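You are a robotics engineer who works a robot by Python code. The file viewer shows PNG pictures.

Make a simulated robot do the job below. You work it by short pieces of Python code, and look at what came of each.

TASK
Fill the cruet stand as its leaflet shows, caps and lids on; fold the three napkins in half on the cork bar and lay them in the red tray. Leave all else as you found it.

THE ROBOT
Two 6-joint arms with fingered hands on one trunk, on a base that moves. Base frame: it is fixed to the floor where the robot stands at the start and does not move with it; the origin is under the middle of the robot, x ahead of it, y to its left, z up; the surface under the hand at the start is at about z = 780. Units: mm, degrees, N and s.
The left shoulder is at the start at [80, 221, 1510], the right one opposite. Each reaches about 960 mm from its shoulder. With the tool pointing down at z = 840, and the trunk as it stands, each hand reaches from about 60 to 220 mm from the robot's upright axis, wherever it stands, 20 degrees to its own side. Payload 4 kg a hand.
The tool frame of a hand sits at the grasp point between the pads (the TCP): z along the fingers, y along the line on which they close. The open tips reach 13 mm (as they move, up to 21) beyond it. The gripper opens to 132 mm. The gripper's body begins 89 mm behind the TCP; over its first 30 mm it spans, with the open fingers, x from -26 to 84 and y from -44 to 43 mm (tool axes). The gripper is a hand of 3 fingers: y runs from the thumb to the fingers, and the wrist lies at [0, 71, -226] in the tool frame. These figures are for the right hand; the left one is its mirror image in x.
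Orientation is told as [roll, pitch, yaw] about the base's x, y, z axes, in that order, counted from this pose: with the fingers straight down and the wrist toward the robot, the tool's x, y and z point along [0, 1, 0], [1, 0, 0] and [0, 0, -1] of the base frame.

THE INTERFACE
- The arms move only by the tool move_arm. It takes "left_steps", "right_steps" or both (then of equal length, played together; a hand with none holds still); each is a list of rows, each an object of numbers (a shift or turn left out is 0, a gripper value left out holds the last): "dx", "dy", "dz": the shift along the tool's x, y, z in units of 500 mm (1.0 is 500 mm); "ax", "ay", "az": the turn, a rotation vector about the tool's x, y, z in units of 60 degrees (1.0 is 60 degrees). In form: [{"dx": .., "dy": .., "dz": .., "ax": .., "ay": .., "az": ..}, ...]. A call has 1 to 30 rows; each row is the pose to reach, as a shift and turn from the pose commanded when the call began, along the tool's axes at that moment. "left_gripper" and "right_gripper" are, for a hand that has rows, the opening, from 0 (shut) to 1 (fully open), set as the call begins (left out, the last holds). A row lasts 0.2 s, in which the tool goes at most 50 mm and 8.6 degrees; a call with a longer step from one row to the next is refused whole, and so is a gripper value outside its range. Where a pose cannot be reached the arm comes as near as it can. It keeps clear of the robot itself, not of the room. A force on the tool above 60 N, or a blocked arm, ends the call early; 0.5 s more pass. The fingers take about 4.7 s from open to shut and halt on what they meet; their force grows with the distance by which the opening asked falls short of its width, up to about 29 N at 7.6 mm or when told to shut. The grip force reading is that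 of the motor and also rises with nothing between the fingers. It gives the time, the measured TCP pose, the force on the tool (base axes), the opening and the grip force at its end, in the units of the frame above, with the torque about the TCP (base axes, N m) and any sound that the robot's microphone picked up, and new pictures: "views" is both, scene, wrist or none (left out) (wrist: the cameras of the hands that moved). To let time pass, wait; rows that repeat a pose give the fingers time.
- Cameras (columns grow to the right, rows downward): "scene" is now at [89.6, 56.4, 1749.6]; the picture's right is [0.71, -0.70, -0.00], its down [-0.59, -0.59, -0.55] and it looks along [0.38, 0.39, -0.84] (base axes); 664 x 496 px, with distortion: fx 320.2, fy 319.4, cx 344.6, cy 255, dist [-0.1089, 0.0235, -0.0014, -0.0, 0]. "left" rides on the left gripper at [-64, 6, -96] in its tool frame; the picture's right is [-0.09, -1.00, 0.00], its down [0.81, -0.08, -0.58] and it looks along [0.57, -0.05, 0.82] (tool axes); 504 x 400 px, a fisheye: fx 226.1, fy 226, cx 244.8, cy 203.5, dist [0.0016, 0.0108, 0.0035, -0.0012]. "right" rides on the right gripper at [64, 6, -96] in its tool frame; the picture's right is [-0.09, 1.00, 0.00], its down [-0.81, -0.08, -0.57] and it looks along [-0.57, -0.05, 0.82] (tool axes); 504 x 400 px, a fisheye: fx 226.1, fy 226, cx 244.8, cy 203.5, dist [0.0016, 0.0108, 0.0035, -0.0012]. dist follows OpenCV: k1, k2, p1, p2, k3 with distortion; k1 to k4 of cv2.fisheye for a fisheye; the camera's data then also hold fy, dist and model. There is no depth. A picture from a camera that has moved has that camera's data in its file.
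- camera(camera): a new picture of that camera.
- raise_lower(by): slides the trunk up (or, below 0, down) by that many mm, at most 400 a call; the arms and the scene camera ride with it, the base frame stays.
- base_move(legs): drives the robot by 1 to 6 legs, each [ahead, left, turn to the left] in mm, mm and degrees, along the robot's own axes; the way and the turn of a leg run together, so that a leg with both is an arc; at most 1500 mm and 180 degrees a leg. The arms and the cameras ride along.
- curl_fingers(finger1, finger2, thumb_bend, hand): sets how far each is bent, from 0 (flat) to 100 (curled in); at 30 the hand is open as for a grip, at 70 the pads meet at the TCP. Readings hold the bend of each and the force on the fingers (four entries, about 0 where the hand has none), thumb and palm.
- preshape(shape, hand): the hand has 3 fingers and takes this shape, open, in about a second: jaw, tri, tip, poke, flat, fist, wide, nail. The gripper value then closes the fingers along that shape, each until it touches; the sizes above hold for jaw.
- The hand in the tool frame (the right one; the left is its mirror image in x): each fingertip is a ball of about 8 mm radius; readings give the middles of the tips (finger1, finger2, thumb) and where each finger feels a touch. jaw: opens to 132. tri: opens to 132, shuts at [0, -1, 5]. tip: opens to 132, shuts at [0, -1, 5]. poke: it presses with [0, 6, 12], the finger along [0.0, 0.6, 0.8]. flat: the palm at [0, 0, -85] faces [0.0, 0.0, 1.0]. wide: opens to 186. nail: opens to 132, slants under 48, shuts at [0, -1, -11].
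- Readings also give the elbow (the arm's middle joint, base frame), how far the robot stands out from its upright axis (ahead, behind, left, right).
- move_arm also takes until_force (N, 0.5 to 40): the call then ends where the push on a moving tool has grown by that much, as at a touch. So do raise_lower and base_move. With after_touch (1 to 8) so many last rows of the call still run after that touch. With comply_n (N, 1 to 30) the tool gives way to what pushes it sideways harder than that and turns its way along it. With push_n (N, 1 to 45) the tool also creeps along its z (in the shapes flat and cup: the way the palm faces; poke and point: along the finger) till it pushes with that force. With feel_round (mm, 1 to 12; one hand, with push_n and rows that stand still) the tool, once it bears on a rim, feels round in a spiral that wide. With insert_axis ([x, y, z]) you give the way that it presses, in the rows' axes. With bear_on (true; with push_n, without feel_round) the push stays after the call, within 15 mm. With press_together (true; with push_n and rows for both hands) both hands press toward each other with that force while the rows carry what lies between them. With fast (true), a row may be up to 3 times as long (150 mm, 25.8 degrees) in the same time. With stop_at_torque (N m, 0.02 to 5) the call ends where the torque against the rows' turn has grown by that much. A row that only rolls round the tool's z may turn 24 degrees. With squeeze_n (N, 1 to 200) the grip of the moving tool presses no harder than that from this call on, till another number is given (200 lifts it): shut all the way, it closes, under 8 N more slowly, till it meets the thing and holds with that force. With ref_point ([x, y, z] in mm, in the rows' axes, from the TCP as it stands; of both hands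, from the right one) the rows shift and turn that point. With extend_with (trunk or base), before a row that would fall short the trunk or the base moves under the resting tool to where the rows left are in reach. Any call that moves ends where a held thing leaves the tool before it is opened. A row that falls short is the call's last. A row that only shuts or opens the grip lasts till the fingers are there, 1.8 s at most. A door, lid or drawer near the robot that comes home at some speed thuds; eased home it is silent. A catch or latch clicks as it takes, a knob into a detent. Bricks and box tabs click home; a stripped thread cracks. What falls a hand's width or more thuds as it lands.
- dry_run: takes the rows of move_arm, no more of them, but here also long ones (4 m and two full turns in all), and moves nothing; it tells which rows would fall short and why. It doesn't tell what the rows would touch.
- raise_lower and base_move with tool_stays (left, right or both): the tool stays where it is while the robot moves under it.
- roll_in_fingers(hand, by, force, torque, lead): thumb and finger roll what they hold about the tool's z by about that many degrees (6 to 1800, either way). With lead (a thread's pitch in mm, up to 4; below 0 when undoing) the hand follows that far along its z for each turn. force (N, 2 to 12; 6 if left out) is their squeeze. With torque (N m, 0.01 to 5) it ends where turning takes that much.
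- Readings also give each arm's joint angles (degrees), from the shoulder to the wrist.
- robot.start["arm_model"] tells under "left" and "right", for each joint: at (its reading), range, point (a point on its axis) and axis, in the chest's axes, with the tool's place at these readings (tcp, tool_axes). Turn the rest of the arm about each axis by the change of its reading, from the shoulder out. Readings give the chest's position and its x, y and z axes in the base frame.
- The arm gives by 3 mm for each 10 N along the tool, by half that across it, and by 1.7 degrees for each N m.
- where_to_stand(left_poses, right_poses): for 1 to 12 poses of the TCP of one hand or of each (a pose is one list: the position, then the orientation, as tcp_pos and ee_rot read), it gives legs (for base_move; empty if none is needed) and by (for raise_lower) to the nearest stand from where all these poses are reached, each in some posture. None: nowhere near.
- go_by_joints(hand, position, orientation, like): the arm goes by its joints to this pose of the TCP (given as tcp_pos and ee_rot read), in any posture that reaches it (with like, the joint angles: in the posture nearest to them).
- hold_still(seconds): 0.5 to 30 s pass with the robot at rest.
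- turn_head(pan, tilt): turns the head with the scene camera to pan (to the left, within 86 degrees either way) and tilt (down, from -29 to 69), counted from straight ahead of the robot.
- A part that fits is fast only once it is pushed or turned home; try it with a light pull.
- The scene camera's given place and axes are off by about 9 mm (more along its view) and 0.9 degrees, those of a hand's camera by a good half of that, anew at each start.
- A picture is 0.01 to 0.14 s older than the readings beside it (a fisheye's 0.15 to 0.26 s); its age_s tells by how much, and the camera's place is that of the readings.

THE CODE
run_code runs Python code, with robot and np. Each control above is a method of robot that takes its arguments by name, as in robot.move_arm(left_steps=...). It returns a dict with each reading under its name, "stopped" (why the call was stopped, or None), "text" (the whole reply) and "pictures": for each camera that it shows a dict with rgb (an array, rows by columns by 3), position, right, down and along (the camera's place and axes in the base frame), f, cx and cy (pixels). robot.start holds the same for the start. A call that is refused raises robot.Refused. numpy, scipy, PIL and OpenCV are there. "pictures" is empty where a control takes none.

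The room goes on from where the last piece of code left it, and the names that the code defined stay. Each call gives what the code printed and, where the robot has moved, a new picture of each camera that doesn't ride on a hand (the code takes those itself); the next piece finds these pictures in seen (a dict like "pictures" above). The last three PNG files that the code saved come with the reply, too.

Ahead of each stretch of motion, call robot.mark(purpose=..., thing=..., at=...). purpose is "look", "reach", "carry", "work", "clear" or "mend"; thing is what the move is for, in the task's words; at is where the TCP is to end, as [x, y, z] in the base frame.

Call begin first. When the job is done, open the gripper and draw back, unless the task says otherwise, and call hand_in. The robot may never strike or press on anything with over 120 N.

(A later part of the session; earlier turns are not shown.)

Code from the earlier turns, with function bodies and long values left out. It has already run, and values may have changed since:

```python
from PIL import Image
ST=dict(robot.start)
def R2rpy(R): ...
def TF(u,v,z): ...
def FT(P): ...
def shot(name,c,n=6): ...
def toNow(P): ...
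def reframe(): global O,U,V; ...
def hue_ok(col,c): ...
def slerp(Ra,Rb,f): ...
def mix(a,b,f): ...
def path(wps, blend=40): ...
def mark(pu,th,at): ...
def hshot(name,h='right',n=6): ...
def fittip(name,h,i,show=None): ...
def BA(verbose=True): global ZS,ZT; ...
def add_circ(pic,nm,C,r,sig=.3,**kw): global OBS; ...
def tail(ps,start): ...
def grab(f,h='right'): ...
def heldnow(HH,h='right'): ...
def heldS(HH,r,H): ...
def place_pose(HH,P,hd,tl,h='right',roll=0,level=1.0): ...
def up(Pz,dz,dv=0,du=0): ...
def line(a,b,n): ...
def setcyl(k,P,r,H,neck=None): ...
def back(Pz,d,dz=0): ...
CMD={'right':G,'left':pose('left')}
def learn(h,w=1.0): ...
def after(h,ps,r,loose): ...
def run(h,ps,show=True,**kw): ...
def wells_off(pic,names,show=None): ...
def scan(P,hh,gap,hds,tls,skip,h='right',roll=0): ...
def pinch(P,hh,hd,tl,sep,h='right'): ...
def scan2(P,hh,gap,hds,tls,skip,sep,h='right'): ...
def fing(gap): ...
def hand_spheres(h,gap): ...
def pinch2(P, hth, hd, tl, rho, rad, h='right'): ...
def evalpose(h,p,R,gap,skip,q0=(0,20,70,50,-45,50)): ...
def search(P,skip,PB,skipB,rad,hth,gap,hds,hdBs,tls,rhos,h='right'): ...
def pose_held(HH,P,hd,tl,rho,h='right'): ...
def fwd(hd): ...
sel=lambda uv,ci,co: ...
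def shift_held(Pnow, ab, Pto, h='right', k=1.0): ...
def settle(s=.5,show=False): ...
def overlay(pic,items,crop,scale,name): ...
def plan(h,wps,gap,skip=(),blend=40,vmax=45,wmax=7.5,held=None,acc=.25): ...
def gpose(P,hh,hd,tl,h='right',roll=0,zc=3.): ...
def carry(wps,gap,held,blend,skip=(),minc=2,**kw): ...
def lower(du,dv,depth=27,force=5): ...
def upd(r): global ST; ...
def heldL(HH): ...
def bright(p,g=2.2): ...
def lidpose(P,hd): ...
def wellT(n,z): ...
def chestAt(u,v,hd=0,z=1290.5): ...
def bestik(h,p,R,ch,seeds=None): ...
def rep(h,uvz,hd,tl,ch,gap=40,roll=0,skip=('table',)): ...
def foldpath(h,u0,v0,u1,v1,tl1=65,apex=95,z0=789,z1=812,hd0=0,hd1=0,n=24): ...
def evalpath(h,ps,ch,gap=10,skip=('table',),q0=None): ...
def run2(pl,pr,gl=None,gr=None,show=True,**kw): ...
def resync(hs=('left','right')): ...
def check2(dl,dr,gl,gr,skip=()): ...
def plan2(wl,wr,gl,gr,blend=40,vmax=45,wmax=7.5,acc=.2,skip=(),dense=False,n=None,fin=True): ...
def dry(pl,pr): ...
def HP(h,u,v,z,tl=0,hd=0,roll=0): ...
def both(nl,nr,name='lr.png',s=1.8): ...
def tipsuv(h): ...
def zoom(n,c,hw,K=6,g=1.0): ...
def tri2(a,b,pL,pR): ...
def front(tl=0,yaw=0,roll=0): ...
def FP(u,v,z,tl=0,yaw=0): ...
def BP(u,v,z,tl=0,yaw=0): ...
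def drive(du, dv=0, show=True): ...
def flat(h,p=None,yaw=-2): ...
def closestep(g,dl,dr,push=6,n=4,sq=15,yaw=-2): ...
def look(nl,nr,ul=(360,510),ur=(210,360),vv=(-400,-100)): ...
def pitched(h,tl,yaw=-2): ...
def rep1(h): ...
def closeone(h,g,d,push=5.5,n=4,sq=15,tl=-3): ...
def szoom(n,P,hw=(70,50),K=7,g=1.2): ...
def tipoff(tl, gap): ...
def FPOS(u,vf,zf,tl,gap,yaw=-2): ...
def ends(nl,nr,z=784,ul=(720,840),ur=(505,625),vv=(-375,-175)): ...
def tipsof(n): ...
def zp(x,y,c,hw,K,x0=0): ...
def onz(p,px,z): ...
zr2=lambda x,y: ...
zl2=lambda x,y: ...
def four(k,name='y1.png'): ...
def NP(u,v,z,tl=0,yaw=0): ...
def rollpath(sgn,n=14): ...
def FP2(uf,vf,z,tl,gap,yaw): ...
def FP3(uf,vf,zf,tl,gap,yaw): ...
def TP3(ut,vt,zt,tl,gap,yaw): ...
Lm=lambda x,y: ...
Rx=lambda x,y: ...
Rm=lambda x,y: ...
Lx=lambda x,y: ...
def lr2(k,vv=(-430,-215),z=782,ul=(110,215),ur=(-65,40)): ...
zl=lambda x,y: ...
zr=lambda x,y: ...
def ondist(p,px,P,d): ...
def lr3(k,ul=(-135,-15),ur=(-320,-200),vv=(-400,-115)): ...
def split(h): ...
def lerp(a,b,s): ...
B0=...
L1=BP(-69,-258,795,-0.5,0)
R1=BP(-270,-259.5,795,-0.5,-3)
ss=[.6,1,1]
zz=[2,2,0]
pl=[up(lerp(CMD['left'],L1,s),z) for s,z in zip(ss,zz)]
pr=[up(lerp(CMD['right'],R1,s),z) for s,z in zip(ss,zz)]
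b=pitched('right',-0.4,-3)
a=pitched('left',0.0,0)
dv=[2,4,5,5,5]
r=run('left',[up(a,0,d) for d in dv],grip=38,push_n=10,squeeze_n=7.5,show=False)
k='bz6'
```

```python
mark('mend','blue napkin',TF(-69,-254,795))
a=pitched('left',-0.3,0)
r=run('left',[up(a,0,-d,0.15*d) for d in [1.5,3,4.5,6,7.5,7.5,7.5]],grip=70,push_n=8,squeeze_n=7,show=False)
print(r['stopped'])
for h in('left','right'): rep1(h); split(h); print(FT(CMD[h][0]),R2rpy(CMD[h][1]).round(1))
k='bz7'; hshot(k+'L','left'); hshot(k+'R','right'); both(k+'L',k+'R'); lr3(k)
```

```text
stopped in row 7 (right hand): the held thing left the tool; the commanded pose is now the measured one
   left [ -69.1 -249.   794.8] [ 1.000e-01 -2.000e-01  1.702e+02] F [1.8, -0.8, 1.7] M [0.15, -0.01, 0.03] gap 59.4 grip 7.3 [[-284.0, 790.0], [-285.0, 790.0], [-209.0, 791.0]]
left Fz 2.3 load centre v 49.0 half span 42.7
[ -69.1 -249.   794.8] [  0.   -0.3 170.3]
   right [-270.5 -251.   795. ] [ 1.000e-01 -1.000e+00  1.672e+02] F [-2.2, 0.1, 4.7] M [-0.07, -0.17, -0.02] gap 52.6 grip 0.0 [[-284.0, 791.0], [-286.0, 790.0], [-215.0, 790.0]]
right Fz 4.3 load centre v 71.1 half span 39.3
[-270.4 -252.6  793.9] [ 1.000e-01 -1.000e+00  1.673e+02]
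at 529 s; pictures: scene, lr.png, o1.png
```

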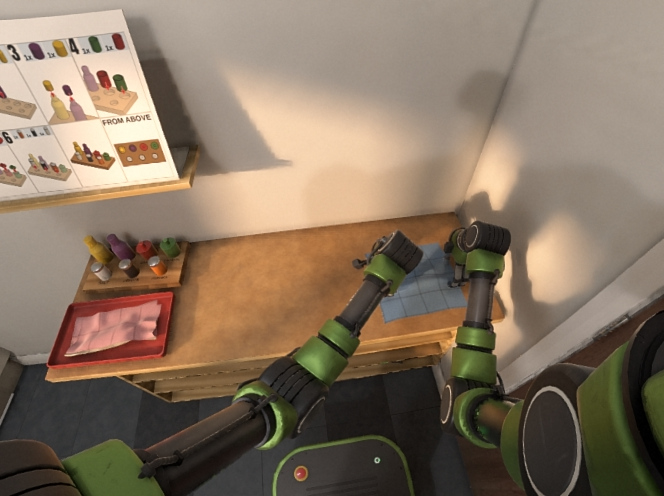

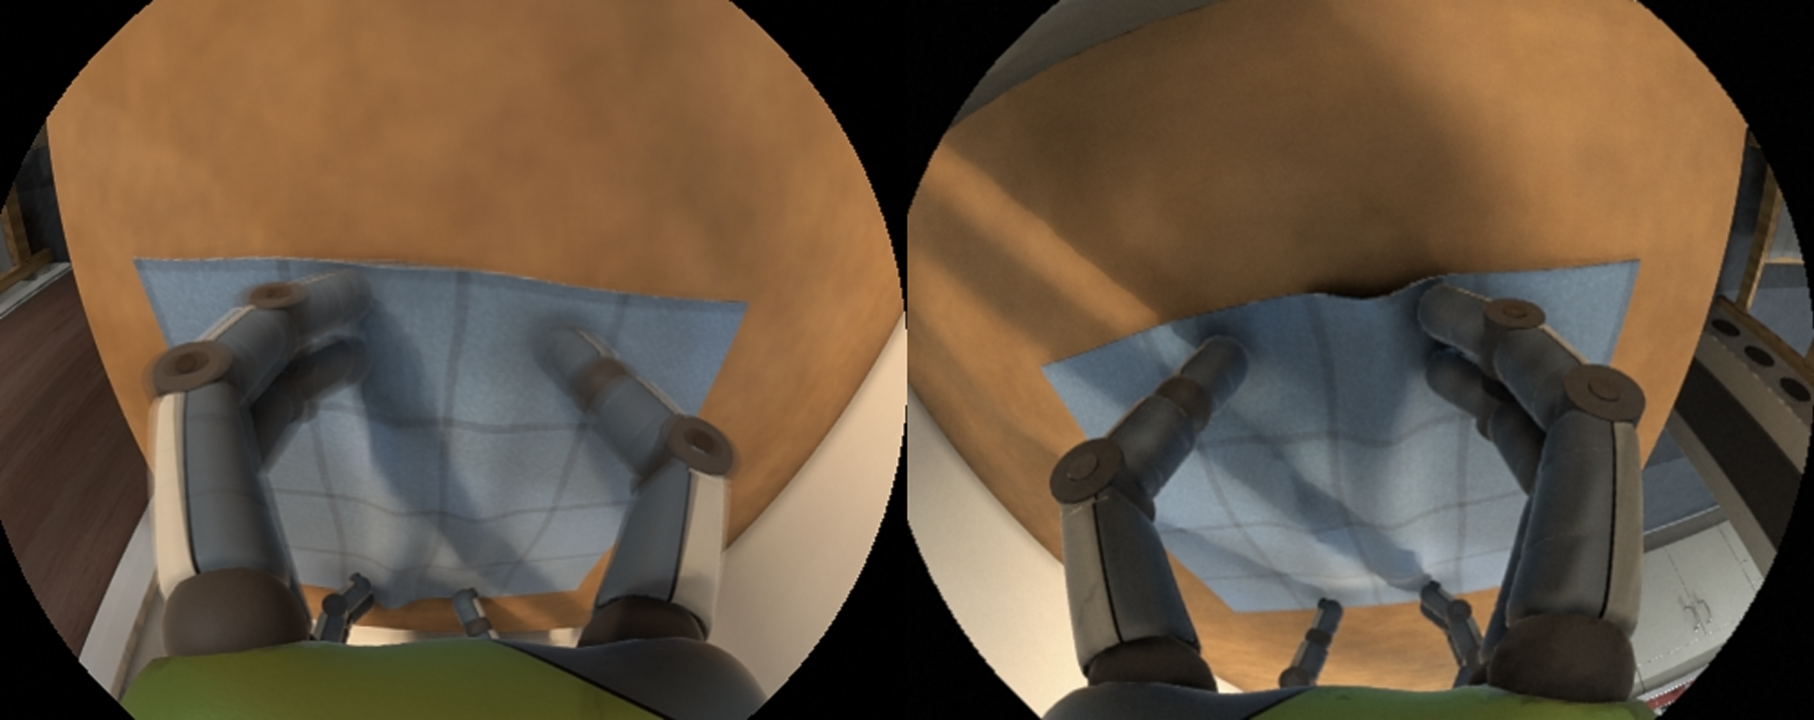

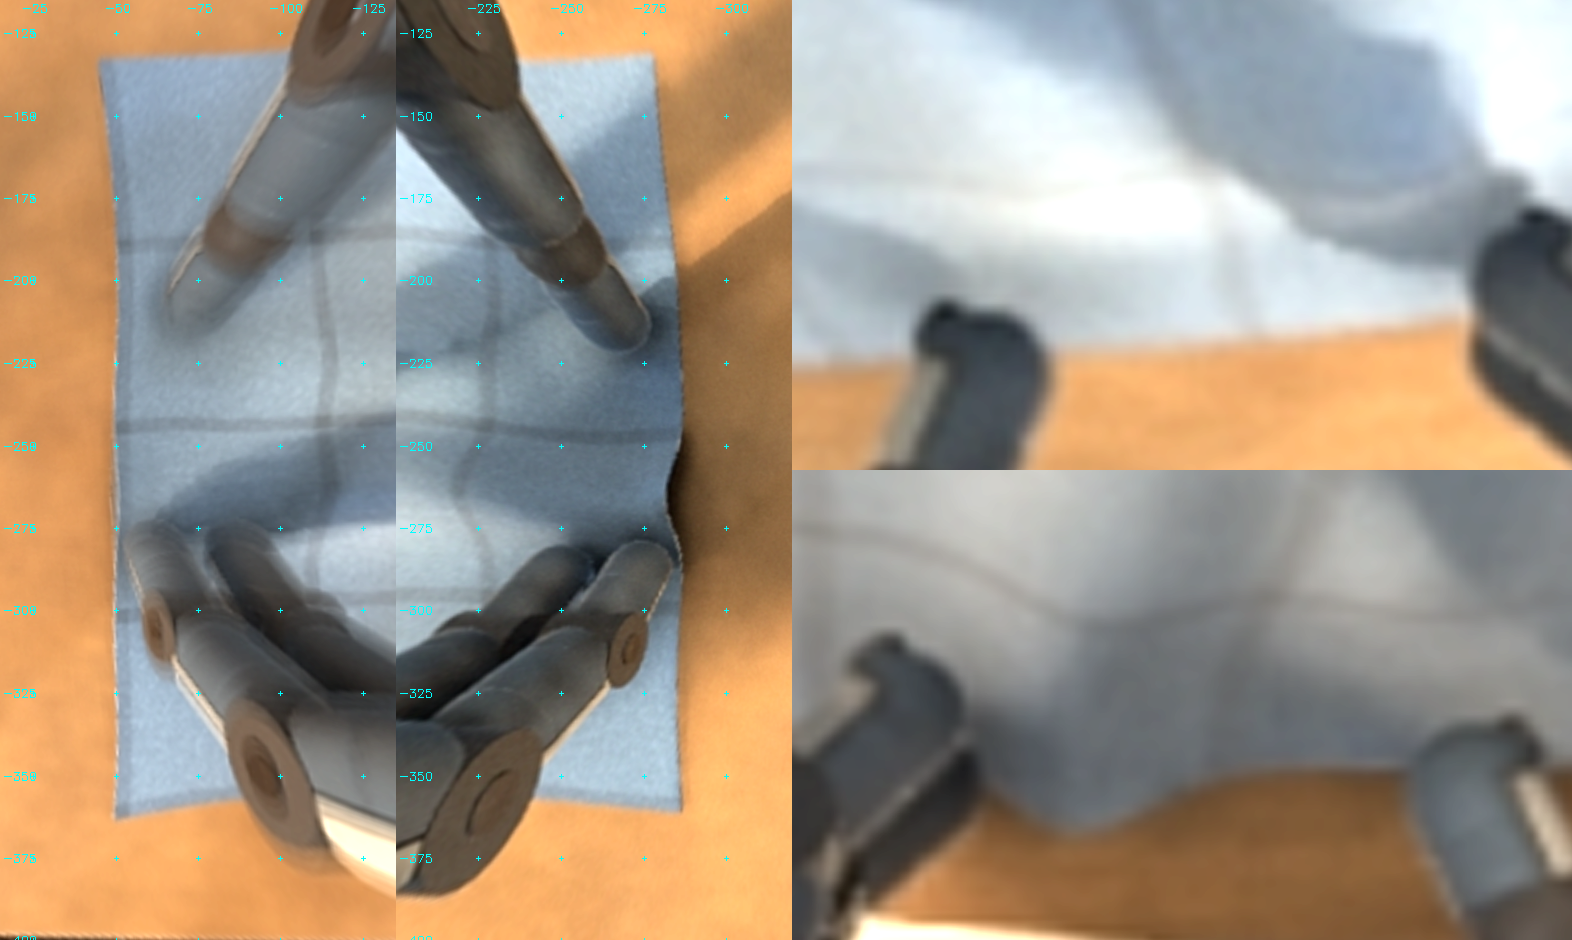

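```python
r=upd(robot.hold_still(seconds=0.5))
for h in('left','right'): rep1(h); split(h)
k='bz8'; hshot(k+'L','left'); hshot(k+'R','right'); both(k+'L',k+'R'); lr3(k)
shot(k+'S','scene',6); Image.fromarray(szoom(k+'S',TF(-168,-250,780),(70,55),9,1.3)).save('s.png')
```

```text
left [ -69.2 -249.2  795.1] [1.000e-01 0.000e+00 1.701e+02] F [2.1, -1.4, 1.5] M [0.19, -0.06, 0.04] gap 46.1 grip 0.5 [[-278.0, 790.0], [-277.0, 790.0], [-216.0, 791.0]]
left Fz 2.1 load centre v 71.3 half span 36.05
   right [-270.3 -251.9  794.6] [ 1.000e-01 -8.000e-01  1.673e+02] F [0.7, -0.9, 3.0] M [0.02, 0.0, -0.02] gap 54.7 grip 0.2 [[-286.0, 790.0], [-285.0, 790.0], [-214.0, 790.0]]
right Fz 2.6 load centre v 31.0 half span 40.35
at 530 s; pictures: scene, lr.png, o1.png, s.png
```

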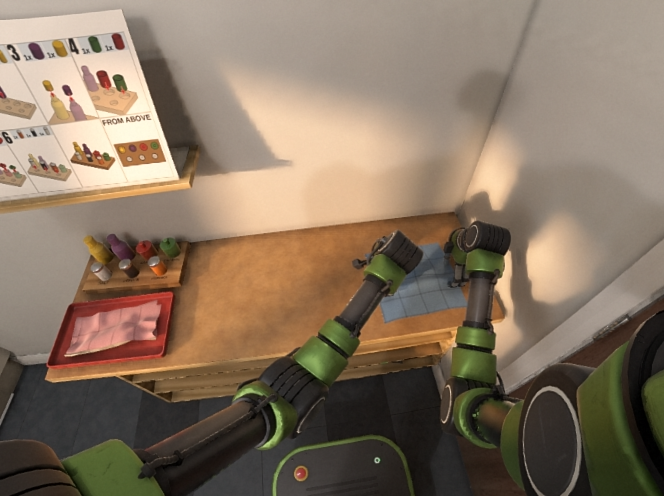

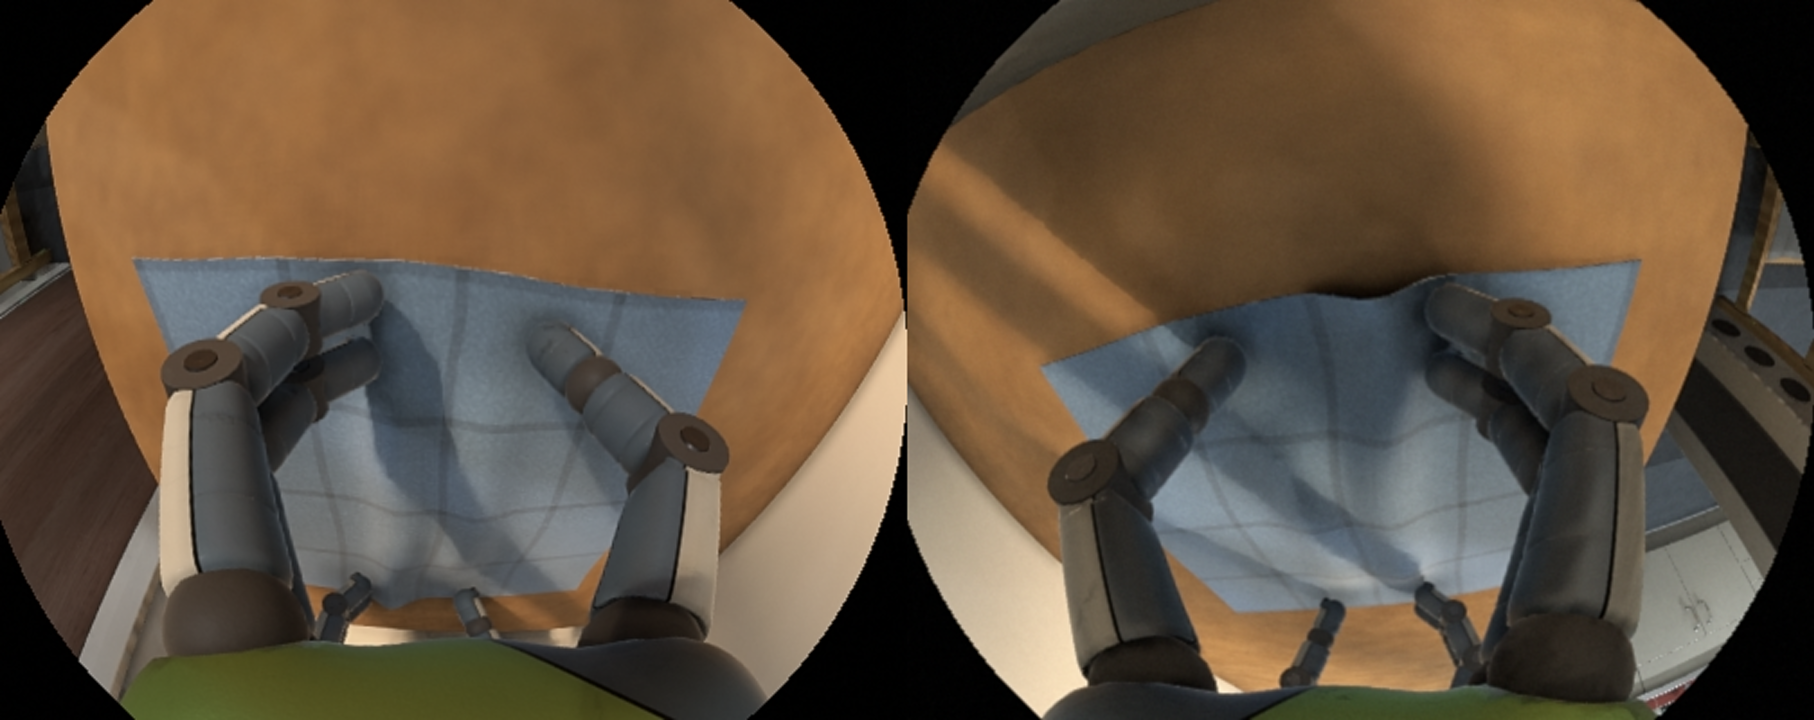

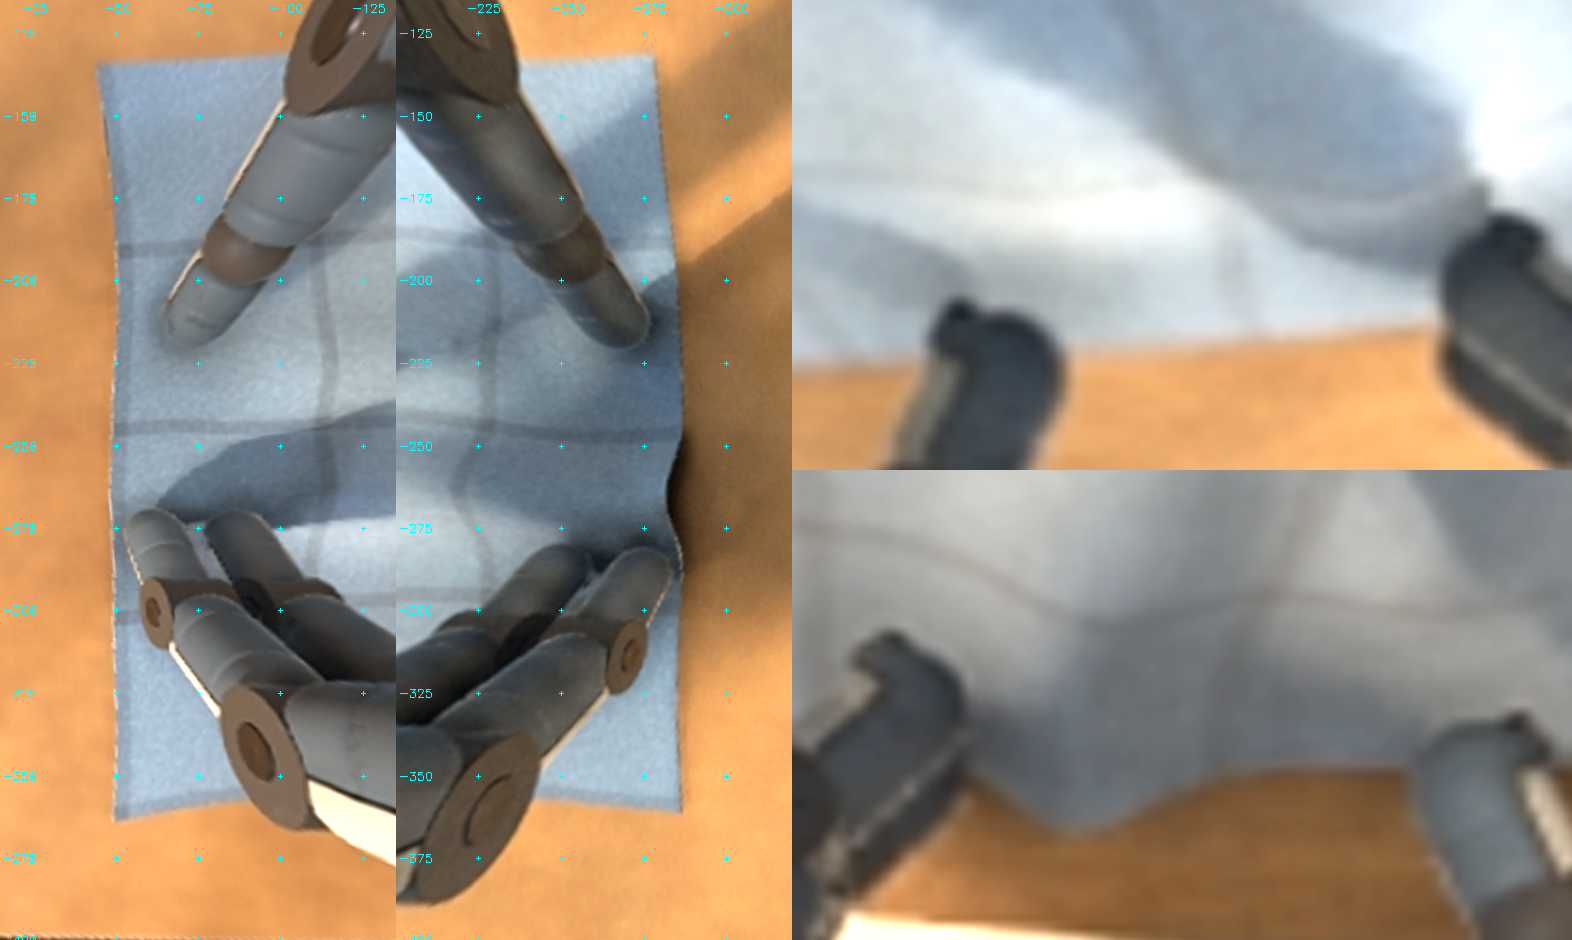

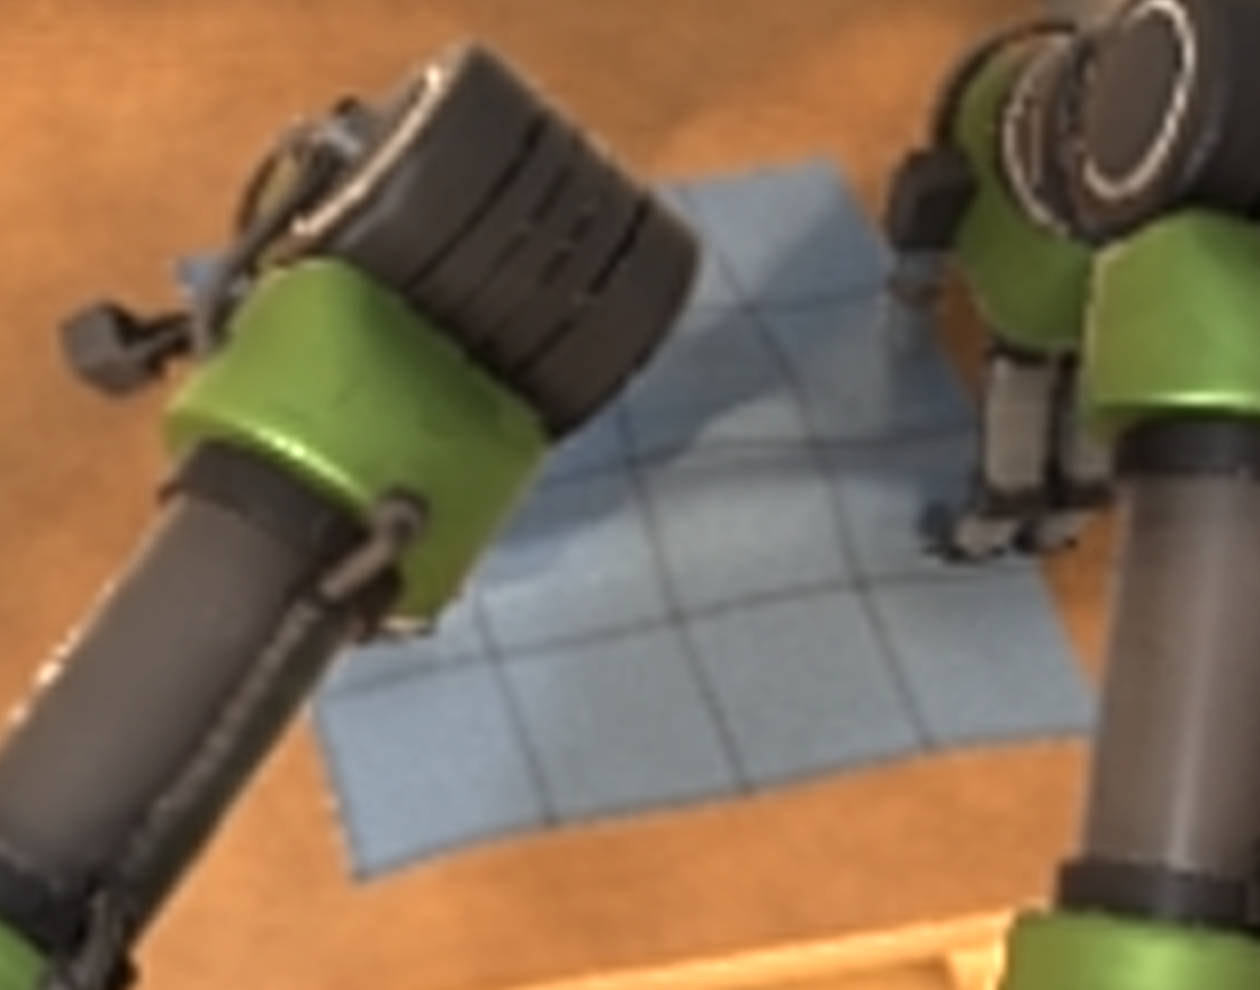

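```python
resync()
G=102
mark('reach','blue napkin',TF(-69,-244,795))
L1=BP(-69,-244,795,-0.2,0); R1=BP(-269,-246,795,-0.3,-2)
ss=[0,0.1,0.3,0.5,0.7,0.85,1,1,1,1,1]; zz=[5,8,9,9,9,9,8,7,5,3,1]
pl=[up(lerp(CMD['left'],L1,s),z) for s,z in zip(ss,zz)]; pr=[up(lerp(CMD['right'],R1,s),z) for s,z in zip(ss,zz)]
check2([CMD['left']]+pl,[CMD['right']]+pr,114,114)
r=run2(pl,pr,gl=G,gr=G,show=False,squeeze_n=7.5); print(r['stopped'])
for h in('left','right'): rep1(h); split(h)
k='bz9'; hshot(k+'L','left'); hshot(k+'R','right'); both(k+'L',k+'R'); lr3(k)
```

```text
left 4 rows; ik err 0.0 clear [('table', 3), ('wall', 173), ('side', 252), ('trN', 357)] q end [-45.0, 33.0, 68.0, -29.0, -73.0, -132.0] min|j6| 73.0 margin 39 max dq 1.1
right 4 rows; ik err 0.0 clear [('table', 2), ('side', 15), ('wall', 175), ('shelf', 588)] q end [22.0, 11.0, 101.0, 14.0, -75.0, 160.0] min|j6| 75.0 margin 11 max dq 1.1
 arm gap 86.1
None
   left [ -69.7 -244.6  794.8] [ 1.000e-01 -3.000e-01  1.701e+02] F [1.0, -0.8, -1.0] M [0.16, 0.12, 0.03] gap 101.6 grip 0.0 [[-304.0, 790.0], [-304.0, 790.0], [-185.0, 790.0]]
left Fz -0.4 load centre v 14.9 half span 63.8
   right [-269.  -245.9  796.2] [  0.   -0.4 168.3] F [-0.3, 0.2, 2.9] M [-0.01, -0.07, 0.03] gap 101.6 grip 0.0 [[-306.0, 792.0], [-304.0, 792.0], [-186.0, 792.0]]
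right Fz 2.5 load centre v 68.4 half span 63.8
at 533 s; pictures: scene, lr.png, o1.png
```

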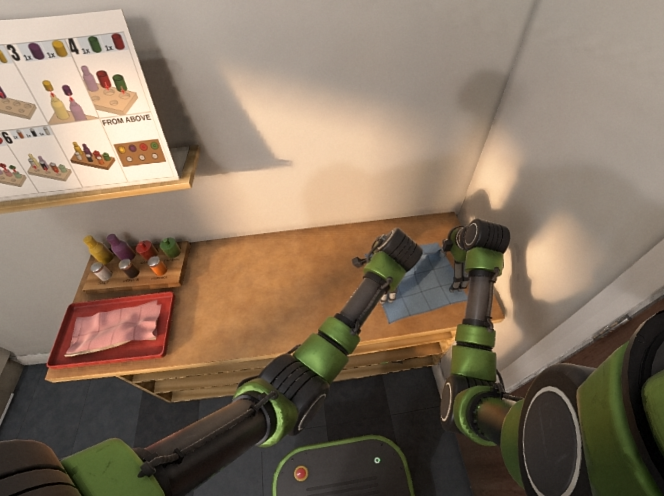

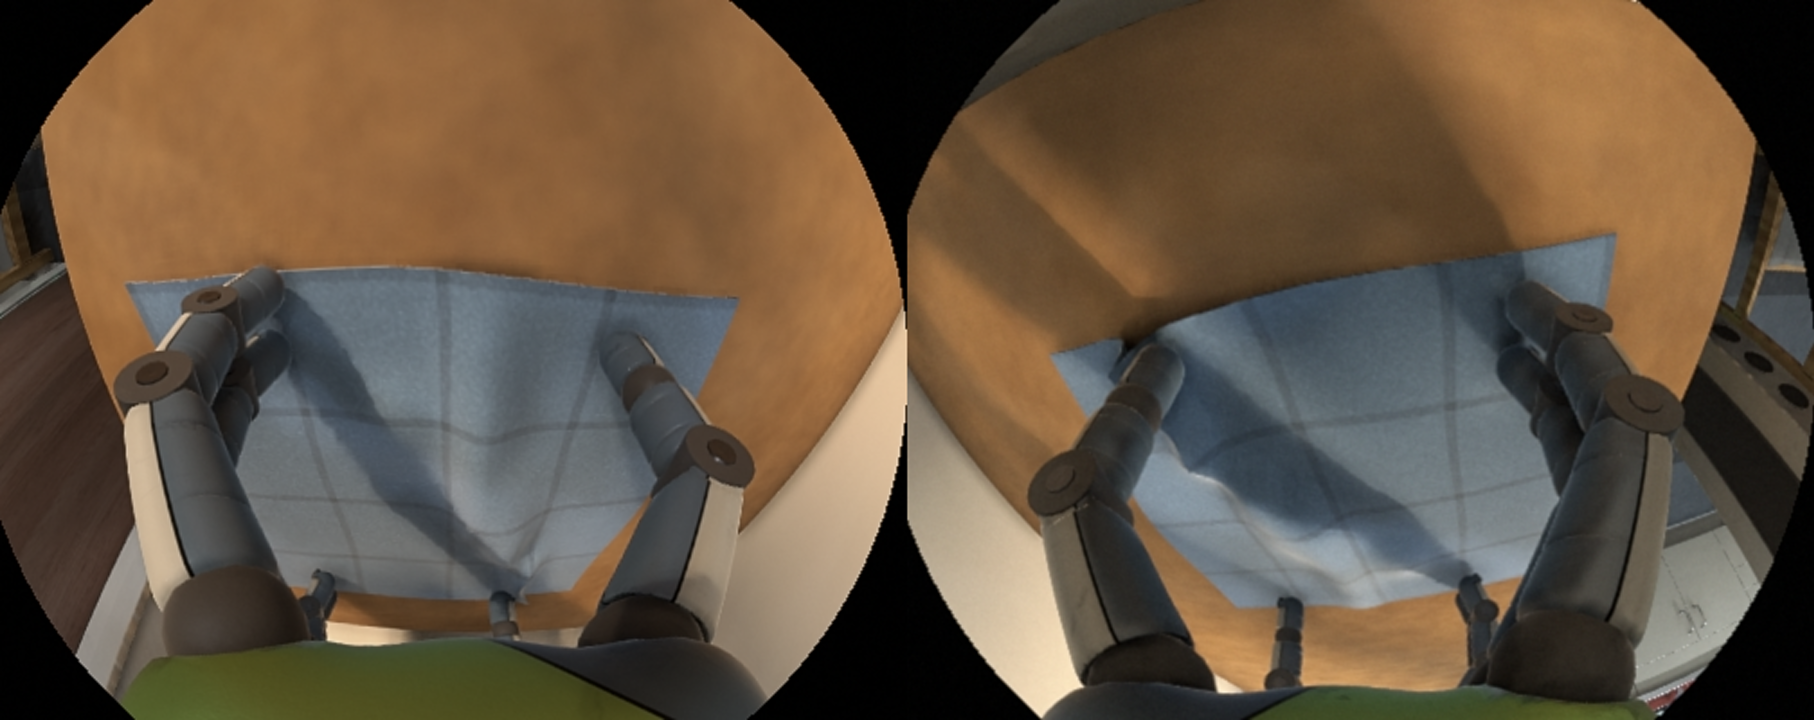

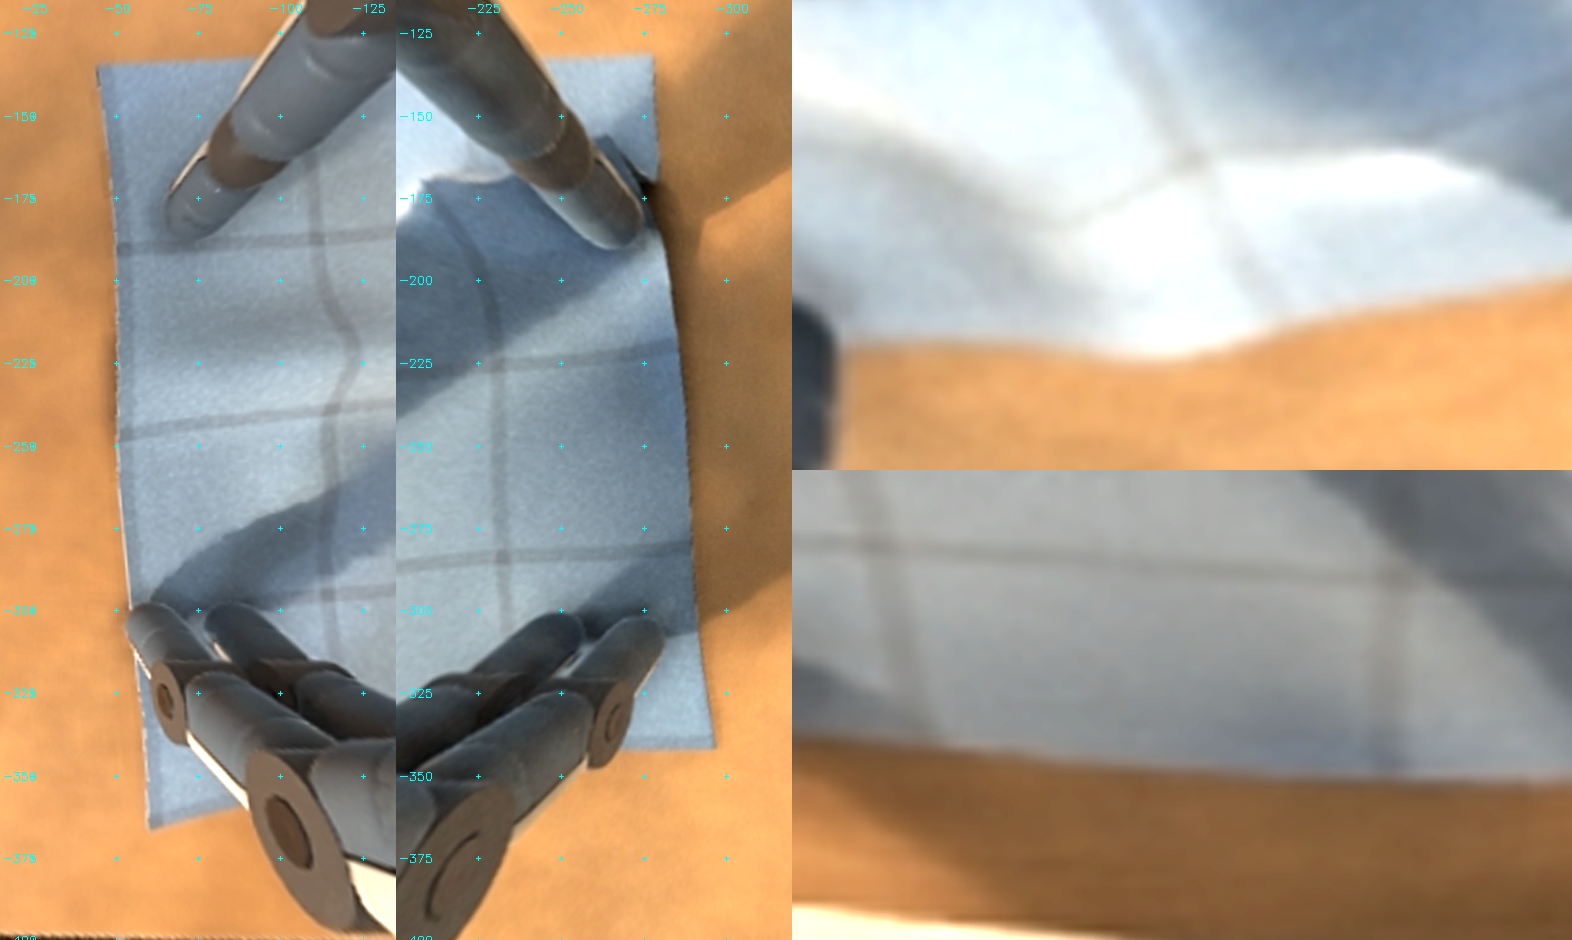

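```python
k='bz9'
shot(k+'S','scene',6)
a=zoom(k+'R',(150,215),(60,55),7,1.8); b=zoom(k+'L',(275,310),(42,38.5),10,1.5)
Image.fromarray(np.hstack([a,b])).save('y1.png')
Image.fromarray(szoom(k+'S',TF(-168,-250,780),(70,55),9,1.3)).save('s.png')
```

```text
at 533 s; pictures: y1.png, s.png
```

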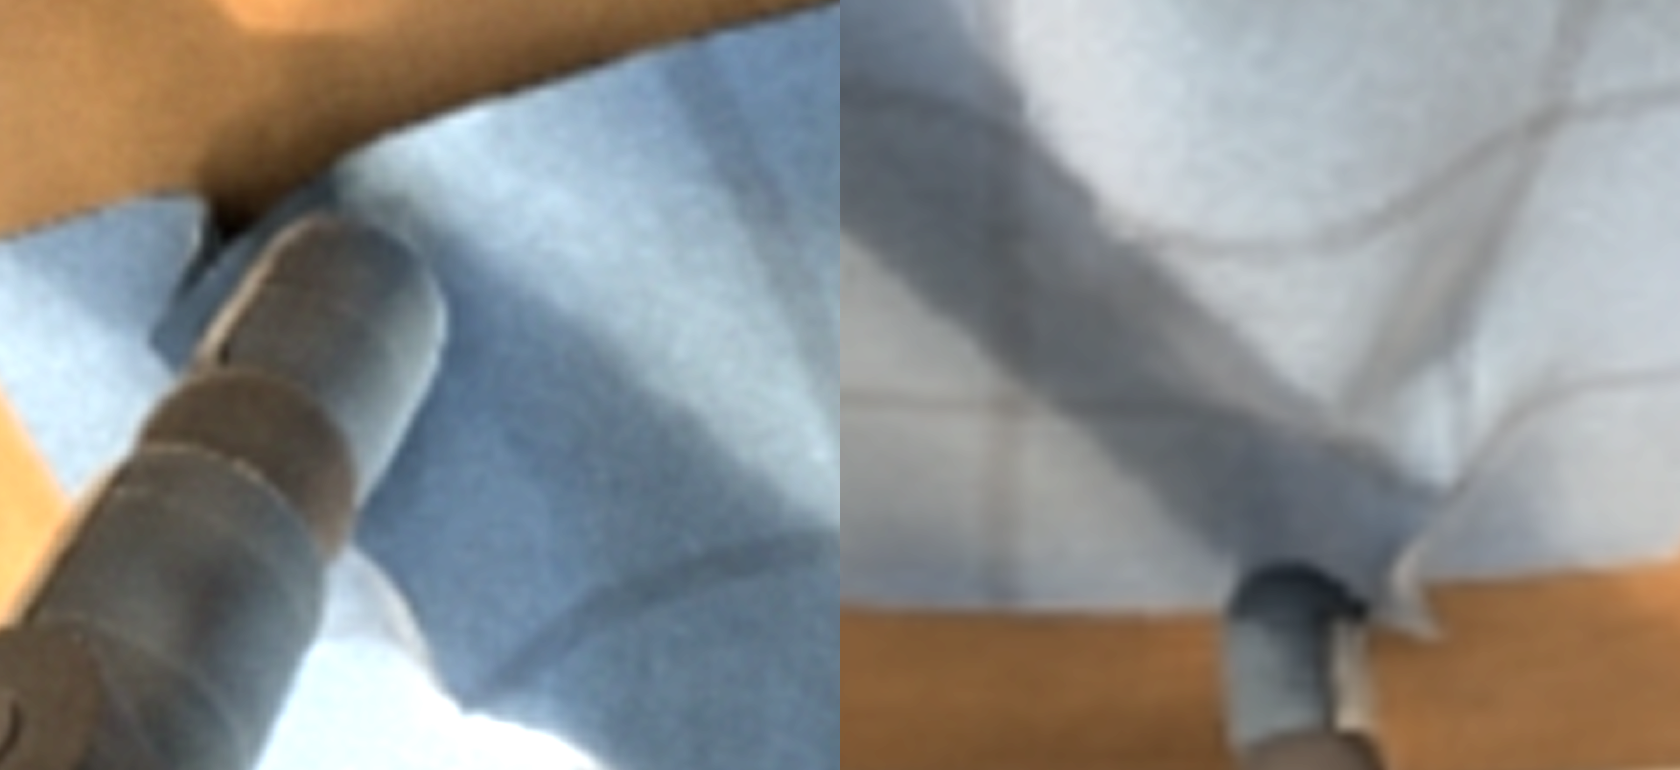

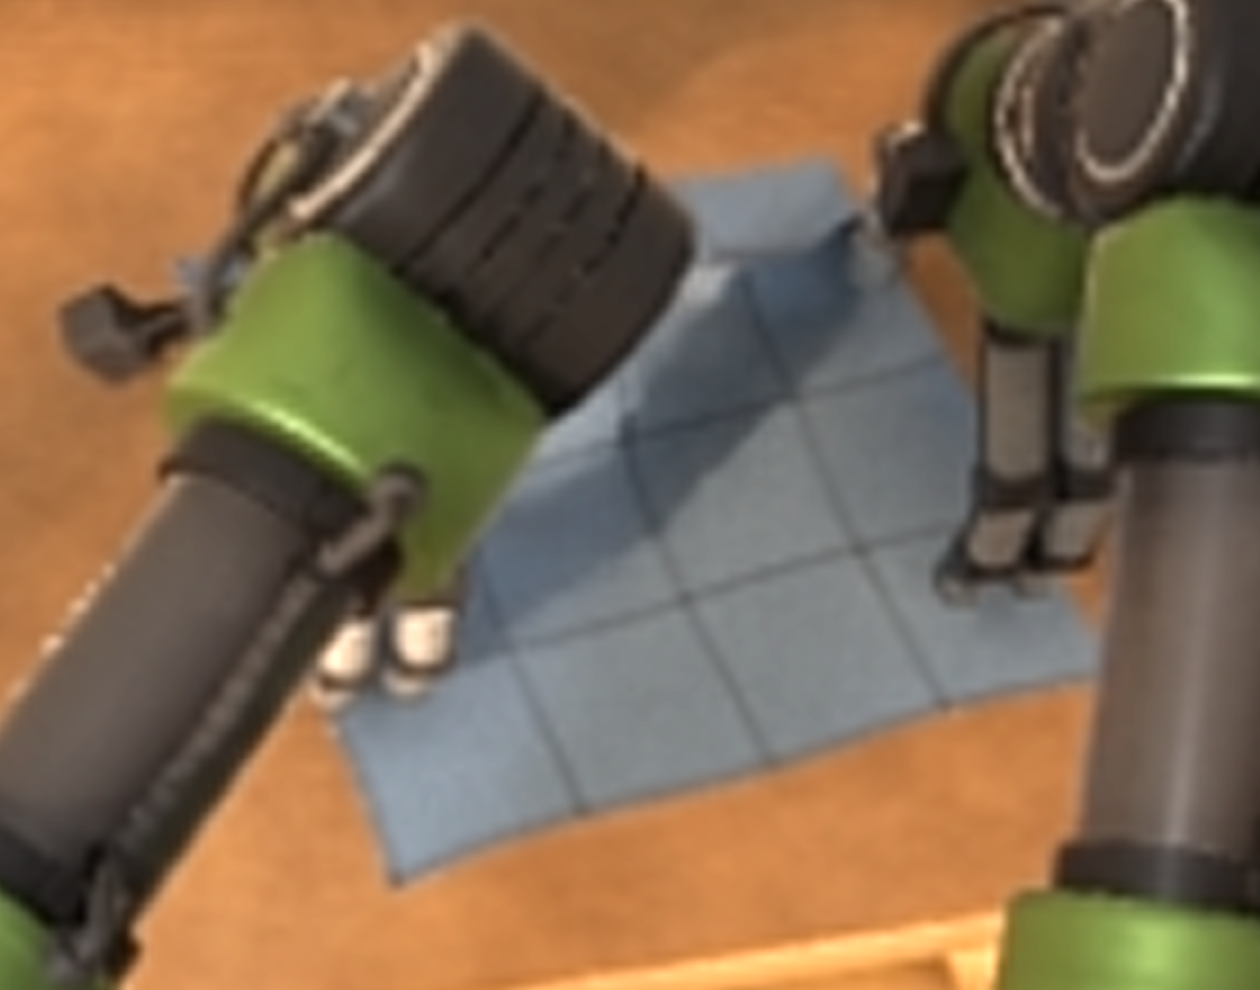

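```python
mark('mend','blue napkin',TF(-268,-274,795))
a=pitched('left',-0.2,0); b=pitched('right',-0.1,-2)
dv=[0,0,0,4,10,16,22,27,29,29]
r=run2([a]*len(dv),[up(b,0,-d,0.08*d) for d in dv],gl=106,push_n=7,squeeze_n=7.5,show=False)
print(r['stopped'])
for h in('left','right'): rep1(h); split(h); print(FT(CMD[h][0]),R2rpy(CMD[h][1]).round(1))
k='bz10'; hshot(k+'L','left'); hshot(k+'R','right'); both(k+'L',k+'R'); lr3(k)
```

```text
None
   left [ -69.5 -243.7  793.9] [  0.2  -0.3 170.1] F [2.3, -1.1, 6.4] M [0.2, 0.2, 0.02] gap 106.1 grip 0.1 [[-305.0, 790.0], [-305.0, 788.0], [-181.0, 790.0]]
left Fz 7.0 load centre v -15.8 half span 66.05
[ -69.5 -243.7  793.9] [  0.   -0.2 170.3]
   right [-267.3 -273.9  793.9] [-1.000e-01 -3.000e-01  1.683e+02] F [3.0, -0.6, 6.1] M [0.02, 0.02, -0.02] gap 102.1 grip 0.0 [[-334.0, 790.0], [-331.0, 790.0], [-213.0, 790.0]]
right Fz 5.7 load centre v 5.2 half span 64.05
[-267.3 -273.9  793.9] [ 0.000e+00 -1.000e-01  1.683e+02]
at 535 s; pictures: scene, lr.png, o1.png
```

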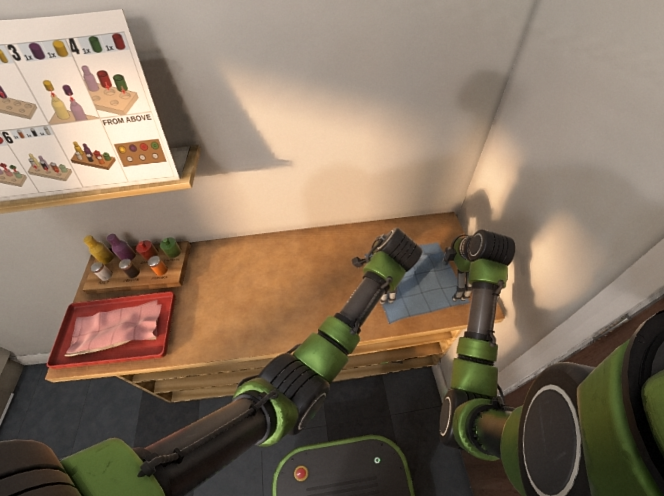

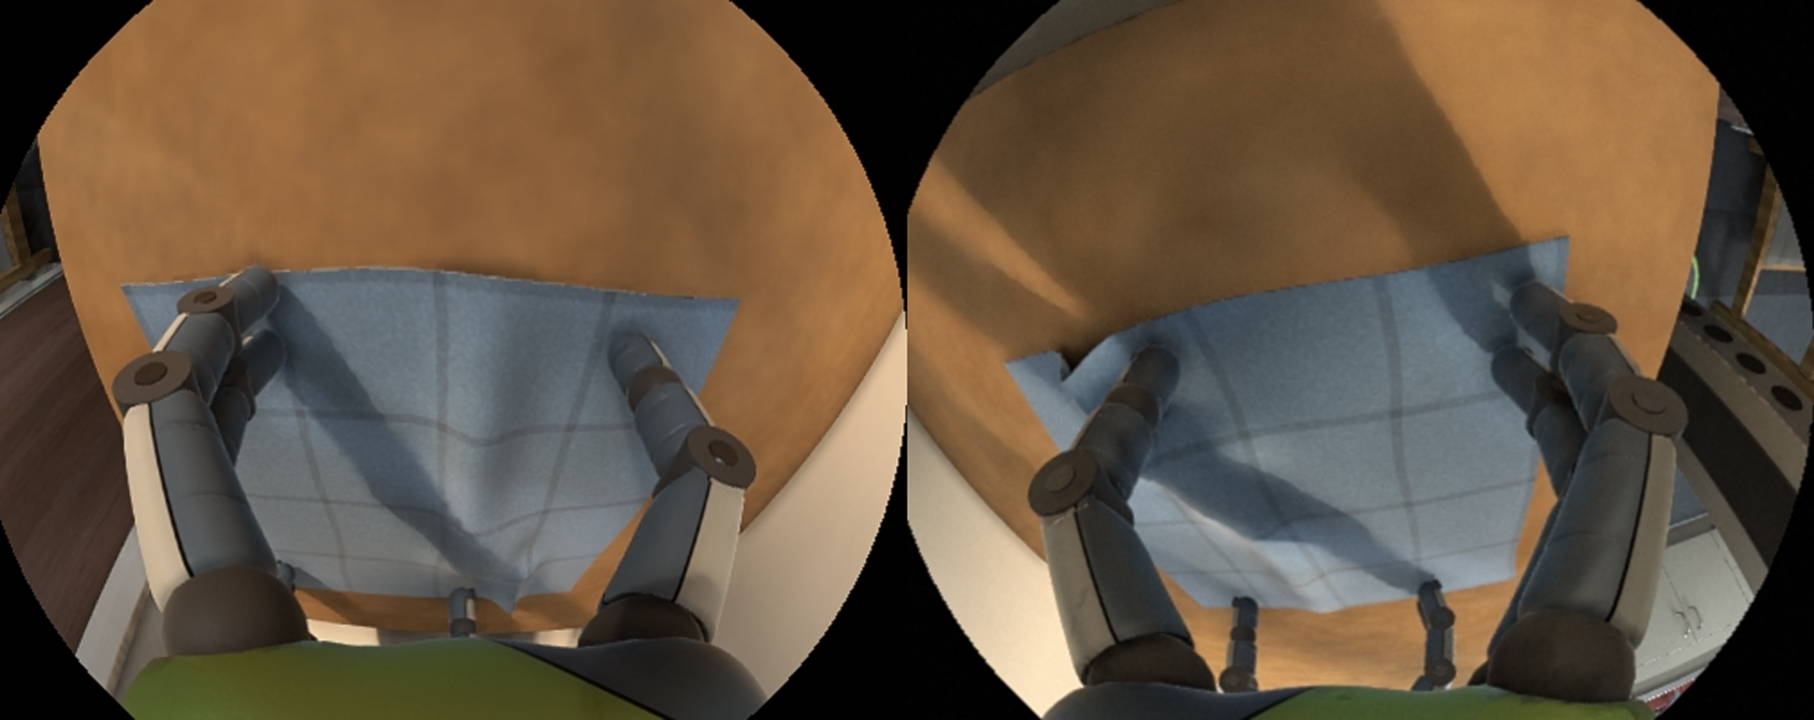

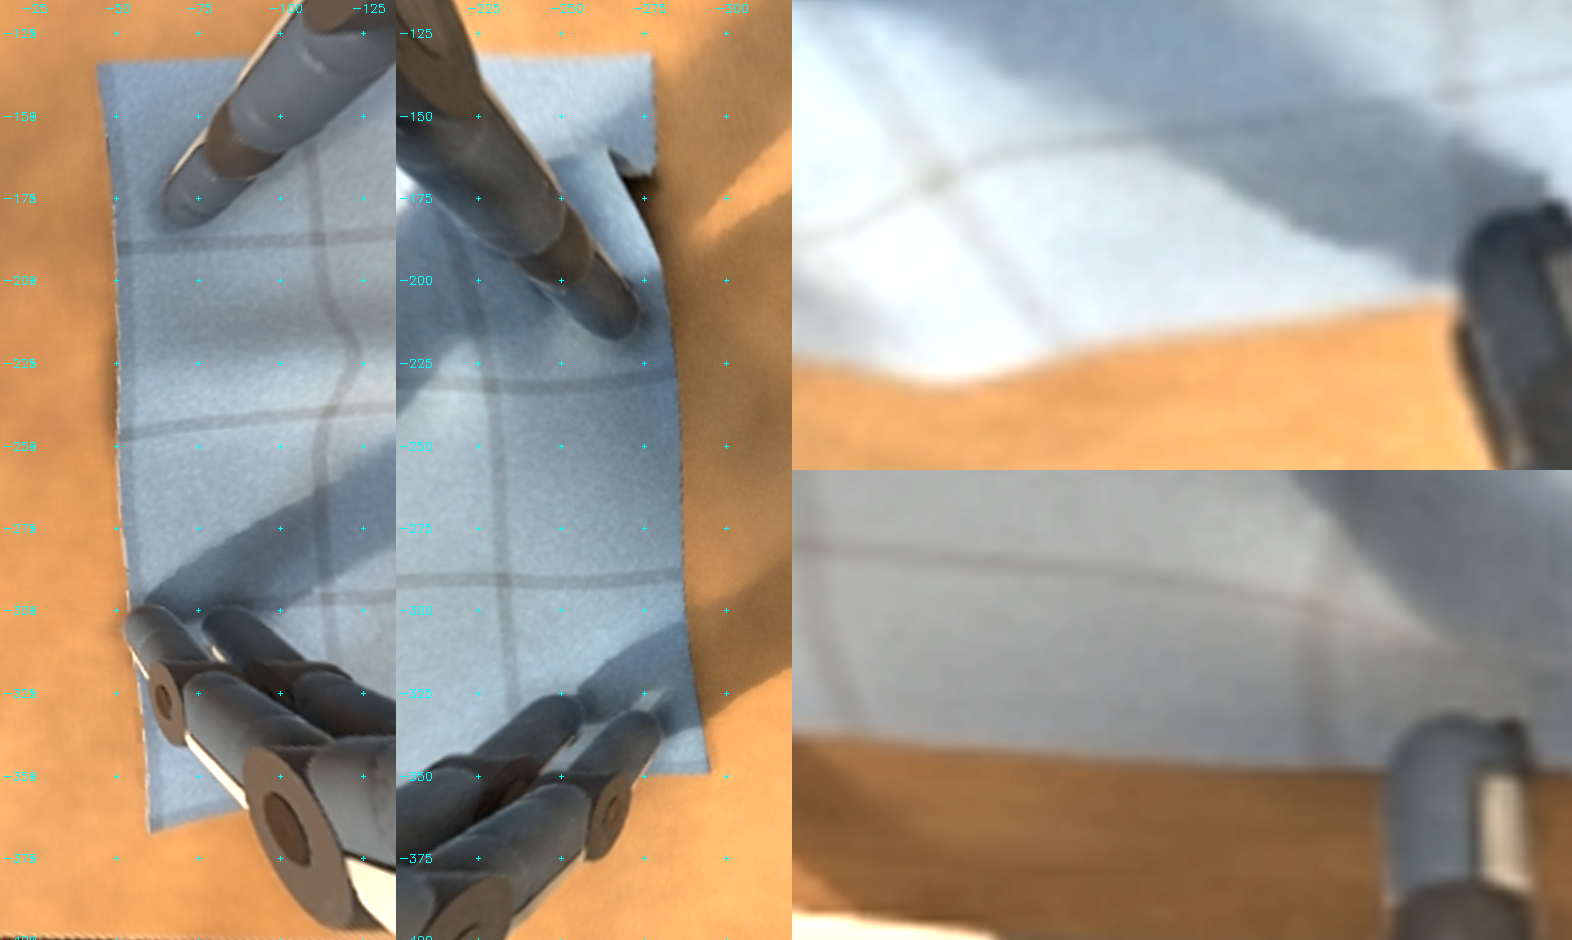

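```python
mark('work','blue napkin',TF(-267,-282,794))
b=pitched('right',-0.2,-2)
r=run('right',[b]*3,push_n=12,squeeze_n=12,show=False); print(r['stopped']); rep1('right'); split('right')
if not r['stopped']:
    b=pitched('right',-0.3,-2)
    r=run('right',[up(b,0,-d) for d in [4,8,9,9]],grip=85,push_n=12,squeeze_n=12,show=False); print(r['stopped'])
for h in('left','right'): rep1(h); split(h); print(FT(CMD[h][0]),R2rpy(CMD[h][1]).round(1))
k='bz11'; hshot(k+'L','left'); hshot(k+'R','right'); both(k+'L',k+'R'); lr3(k)
```

```text
None
   right [-267.3 -274.4  793.7] [ 1.000e-01 -3.000e-01  1.683e+02] F [1.5, -0.8, 13.6] M [0.01, 0.3, 0.0] gap 103.6 grip 0.1 [[-334.0, 789.0], [-335.0, 790.0], [-214.0, 789.0]]
right Fz 13.2 load centre v -17.0 half span 64.8
None
   left [ -69.4 -244.7  794. ] [  0.2  -0.3 170.2] F [1.3, -1.1, 6.1] M [0.12, 0.24, 0.04] gap 99.5 grip 0.5 [[-305.0, 789.0], [-302.0, 789.0], [-186.0, 790.0]]
left Fz 6.7 load centre v -18.2 half span 62.75
[ -69.5 -243.7  793.9] [  0.   -0.2 170.3]
   right [-267.4 -284.2  794.2] [  0.   -0.3 168.3] F [-0.9, 0.3, 14.8] M [0.07, 0.22, 0.0] gap 74.5 grip 3.6 [[-332.0, 789.0], [-332.0, 790.0], [-239.0, 790.0]]
right Fz 14.4 load centre v -8.3 half span 50.25
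[-267.4 -284.2  794.2] [  0.   -0.3 168.3]
at 538 s; pictures: scene, lr.png, o1.png
```

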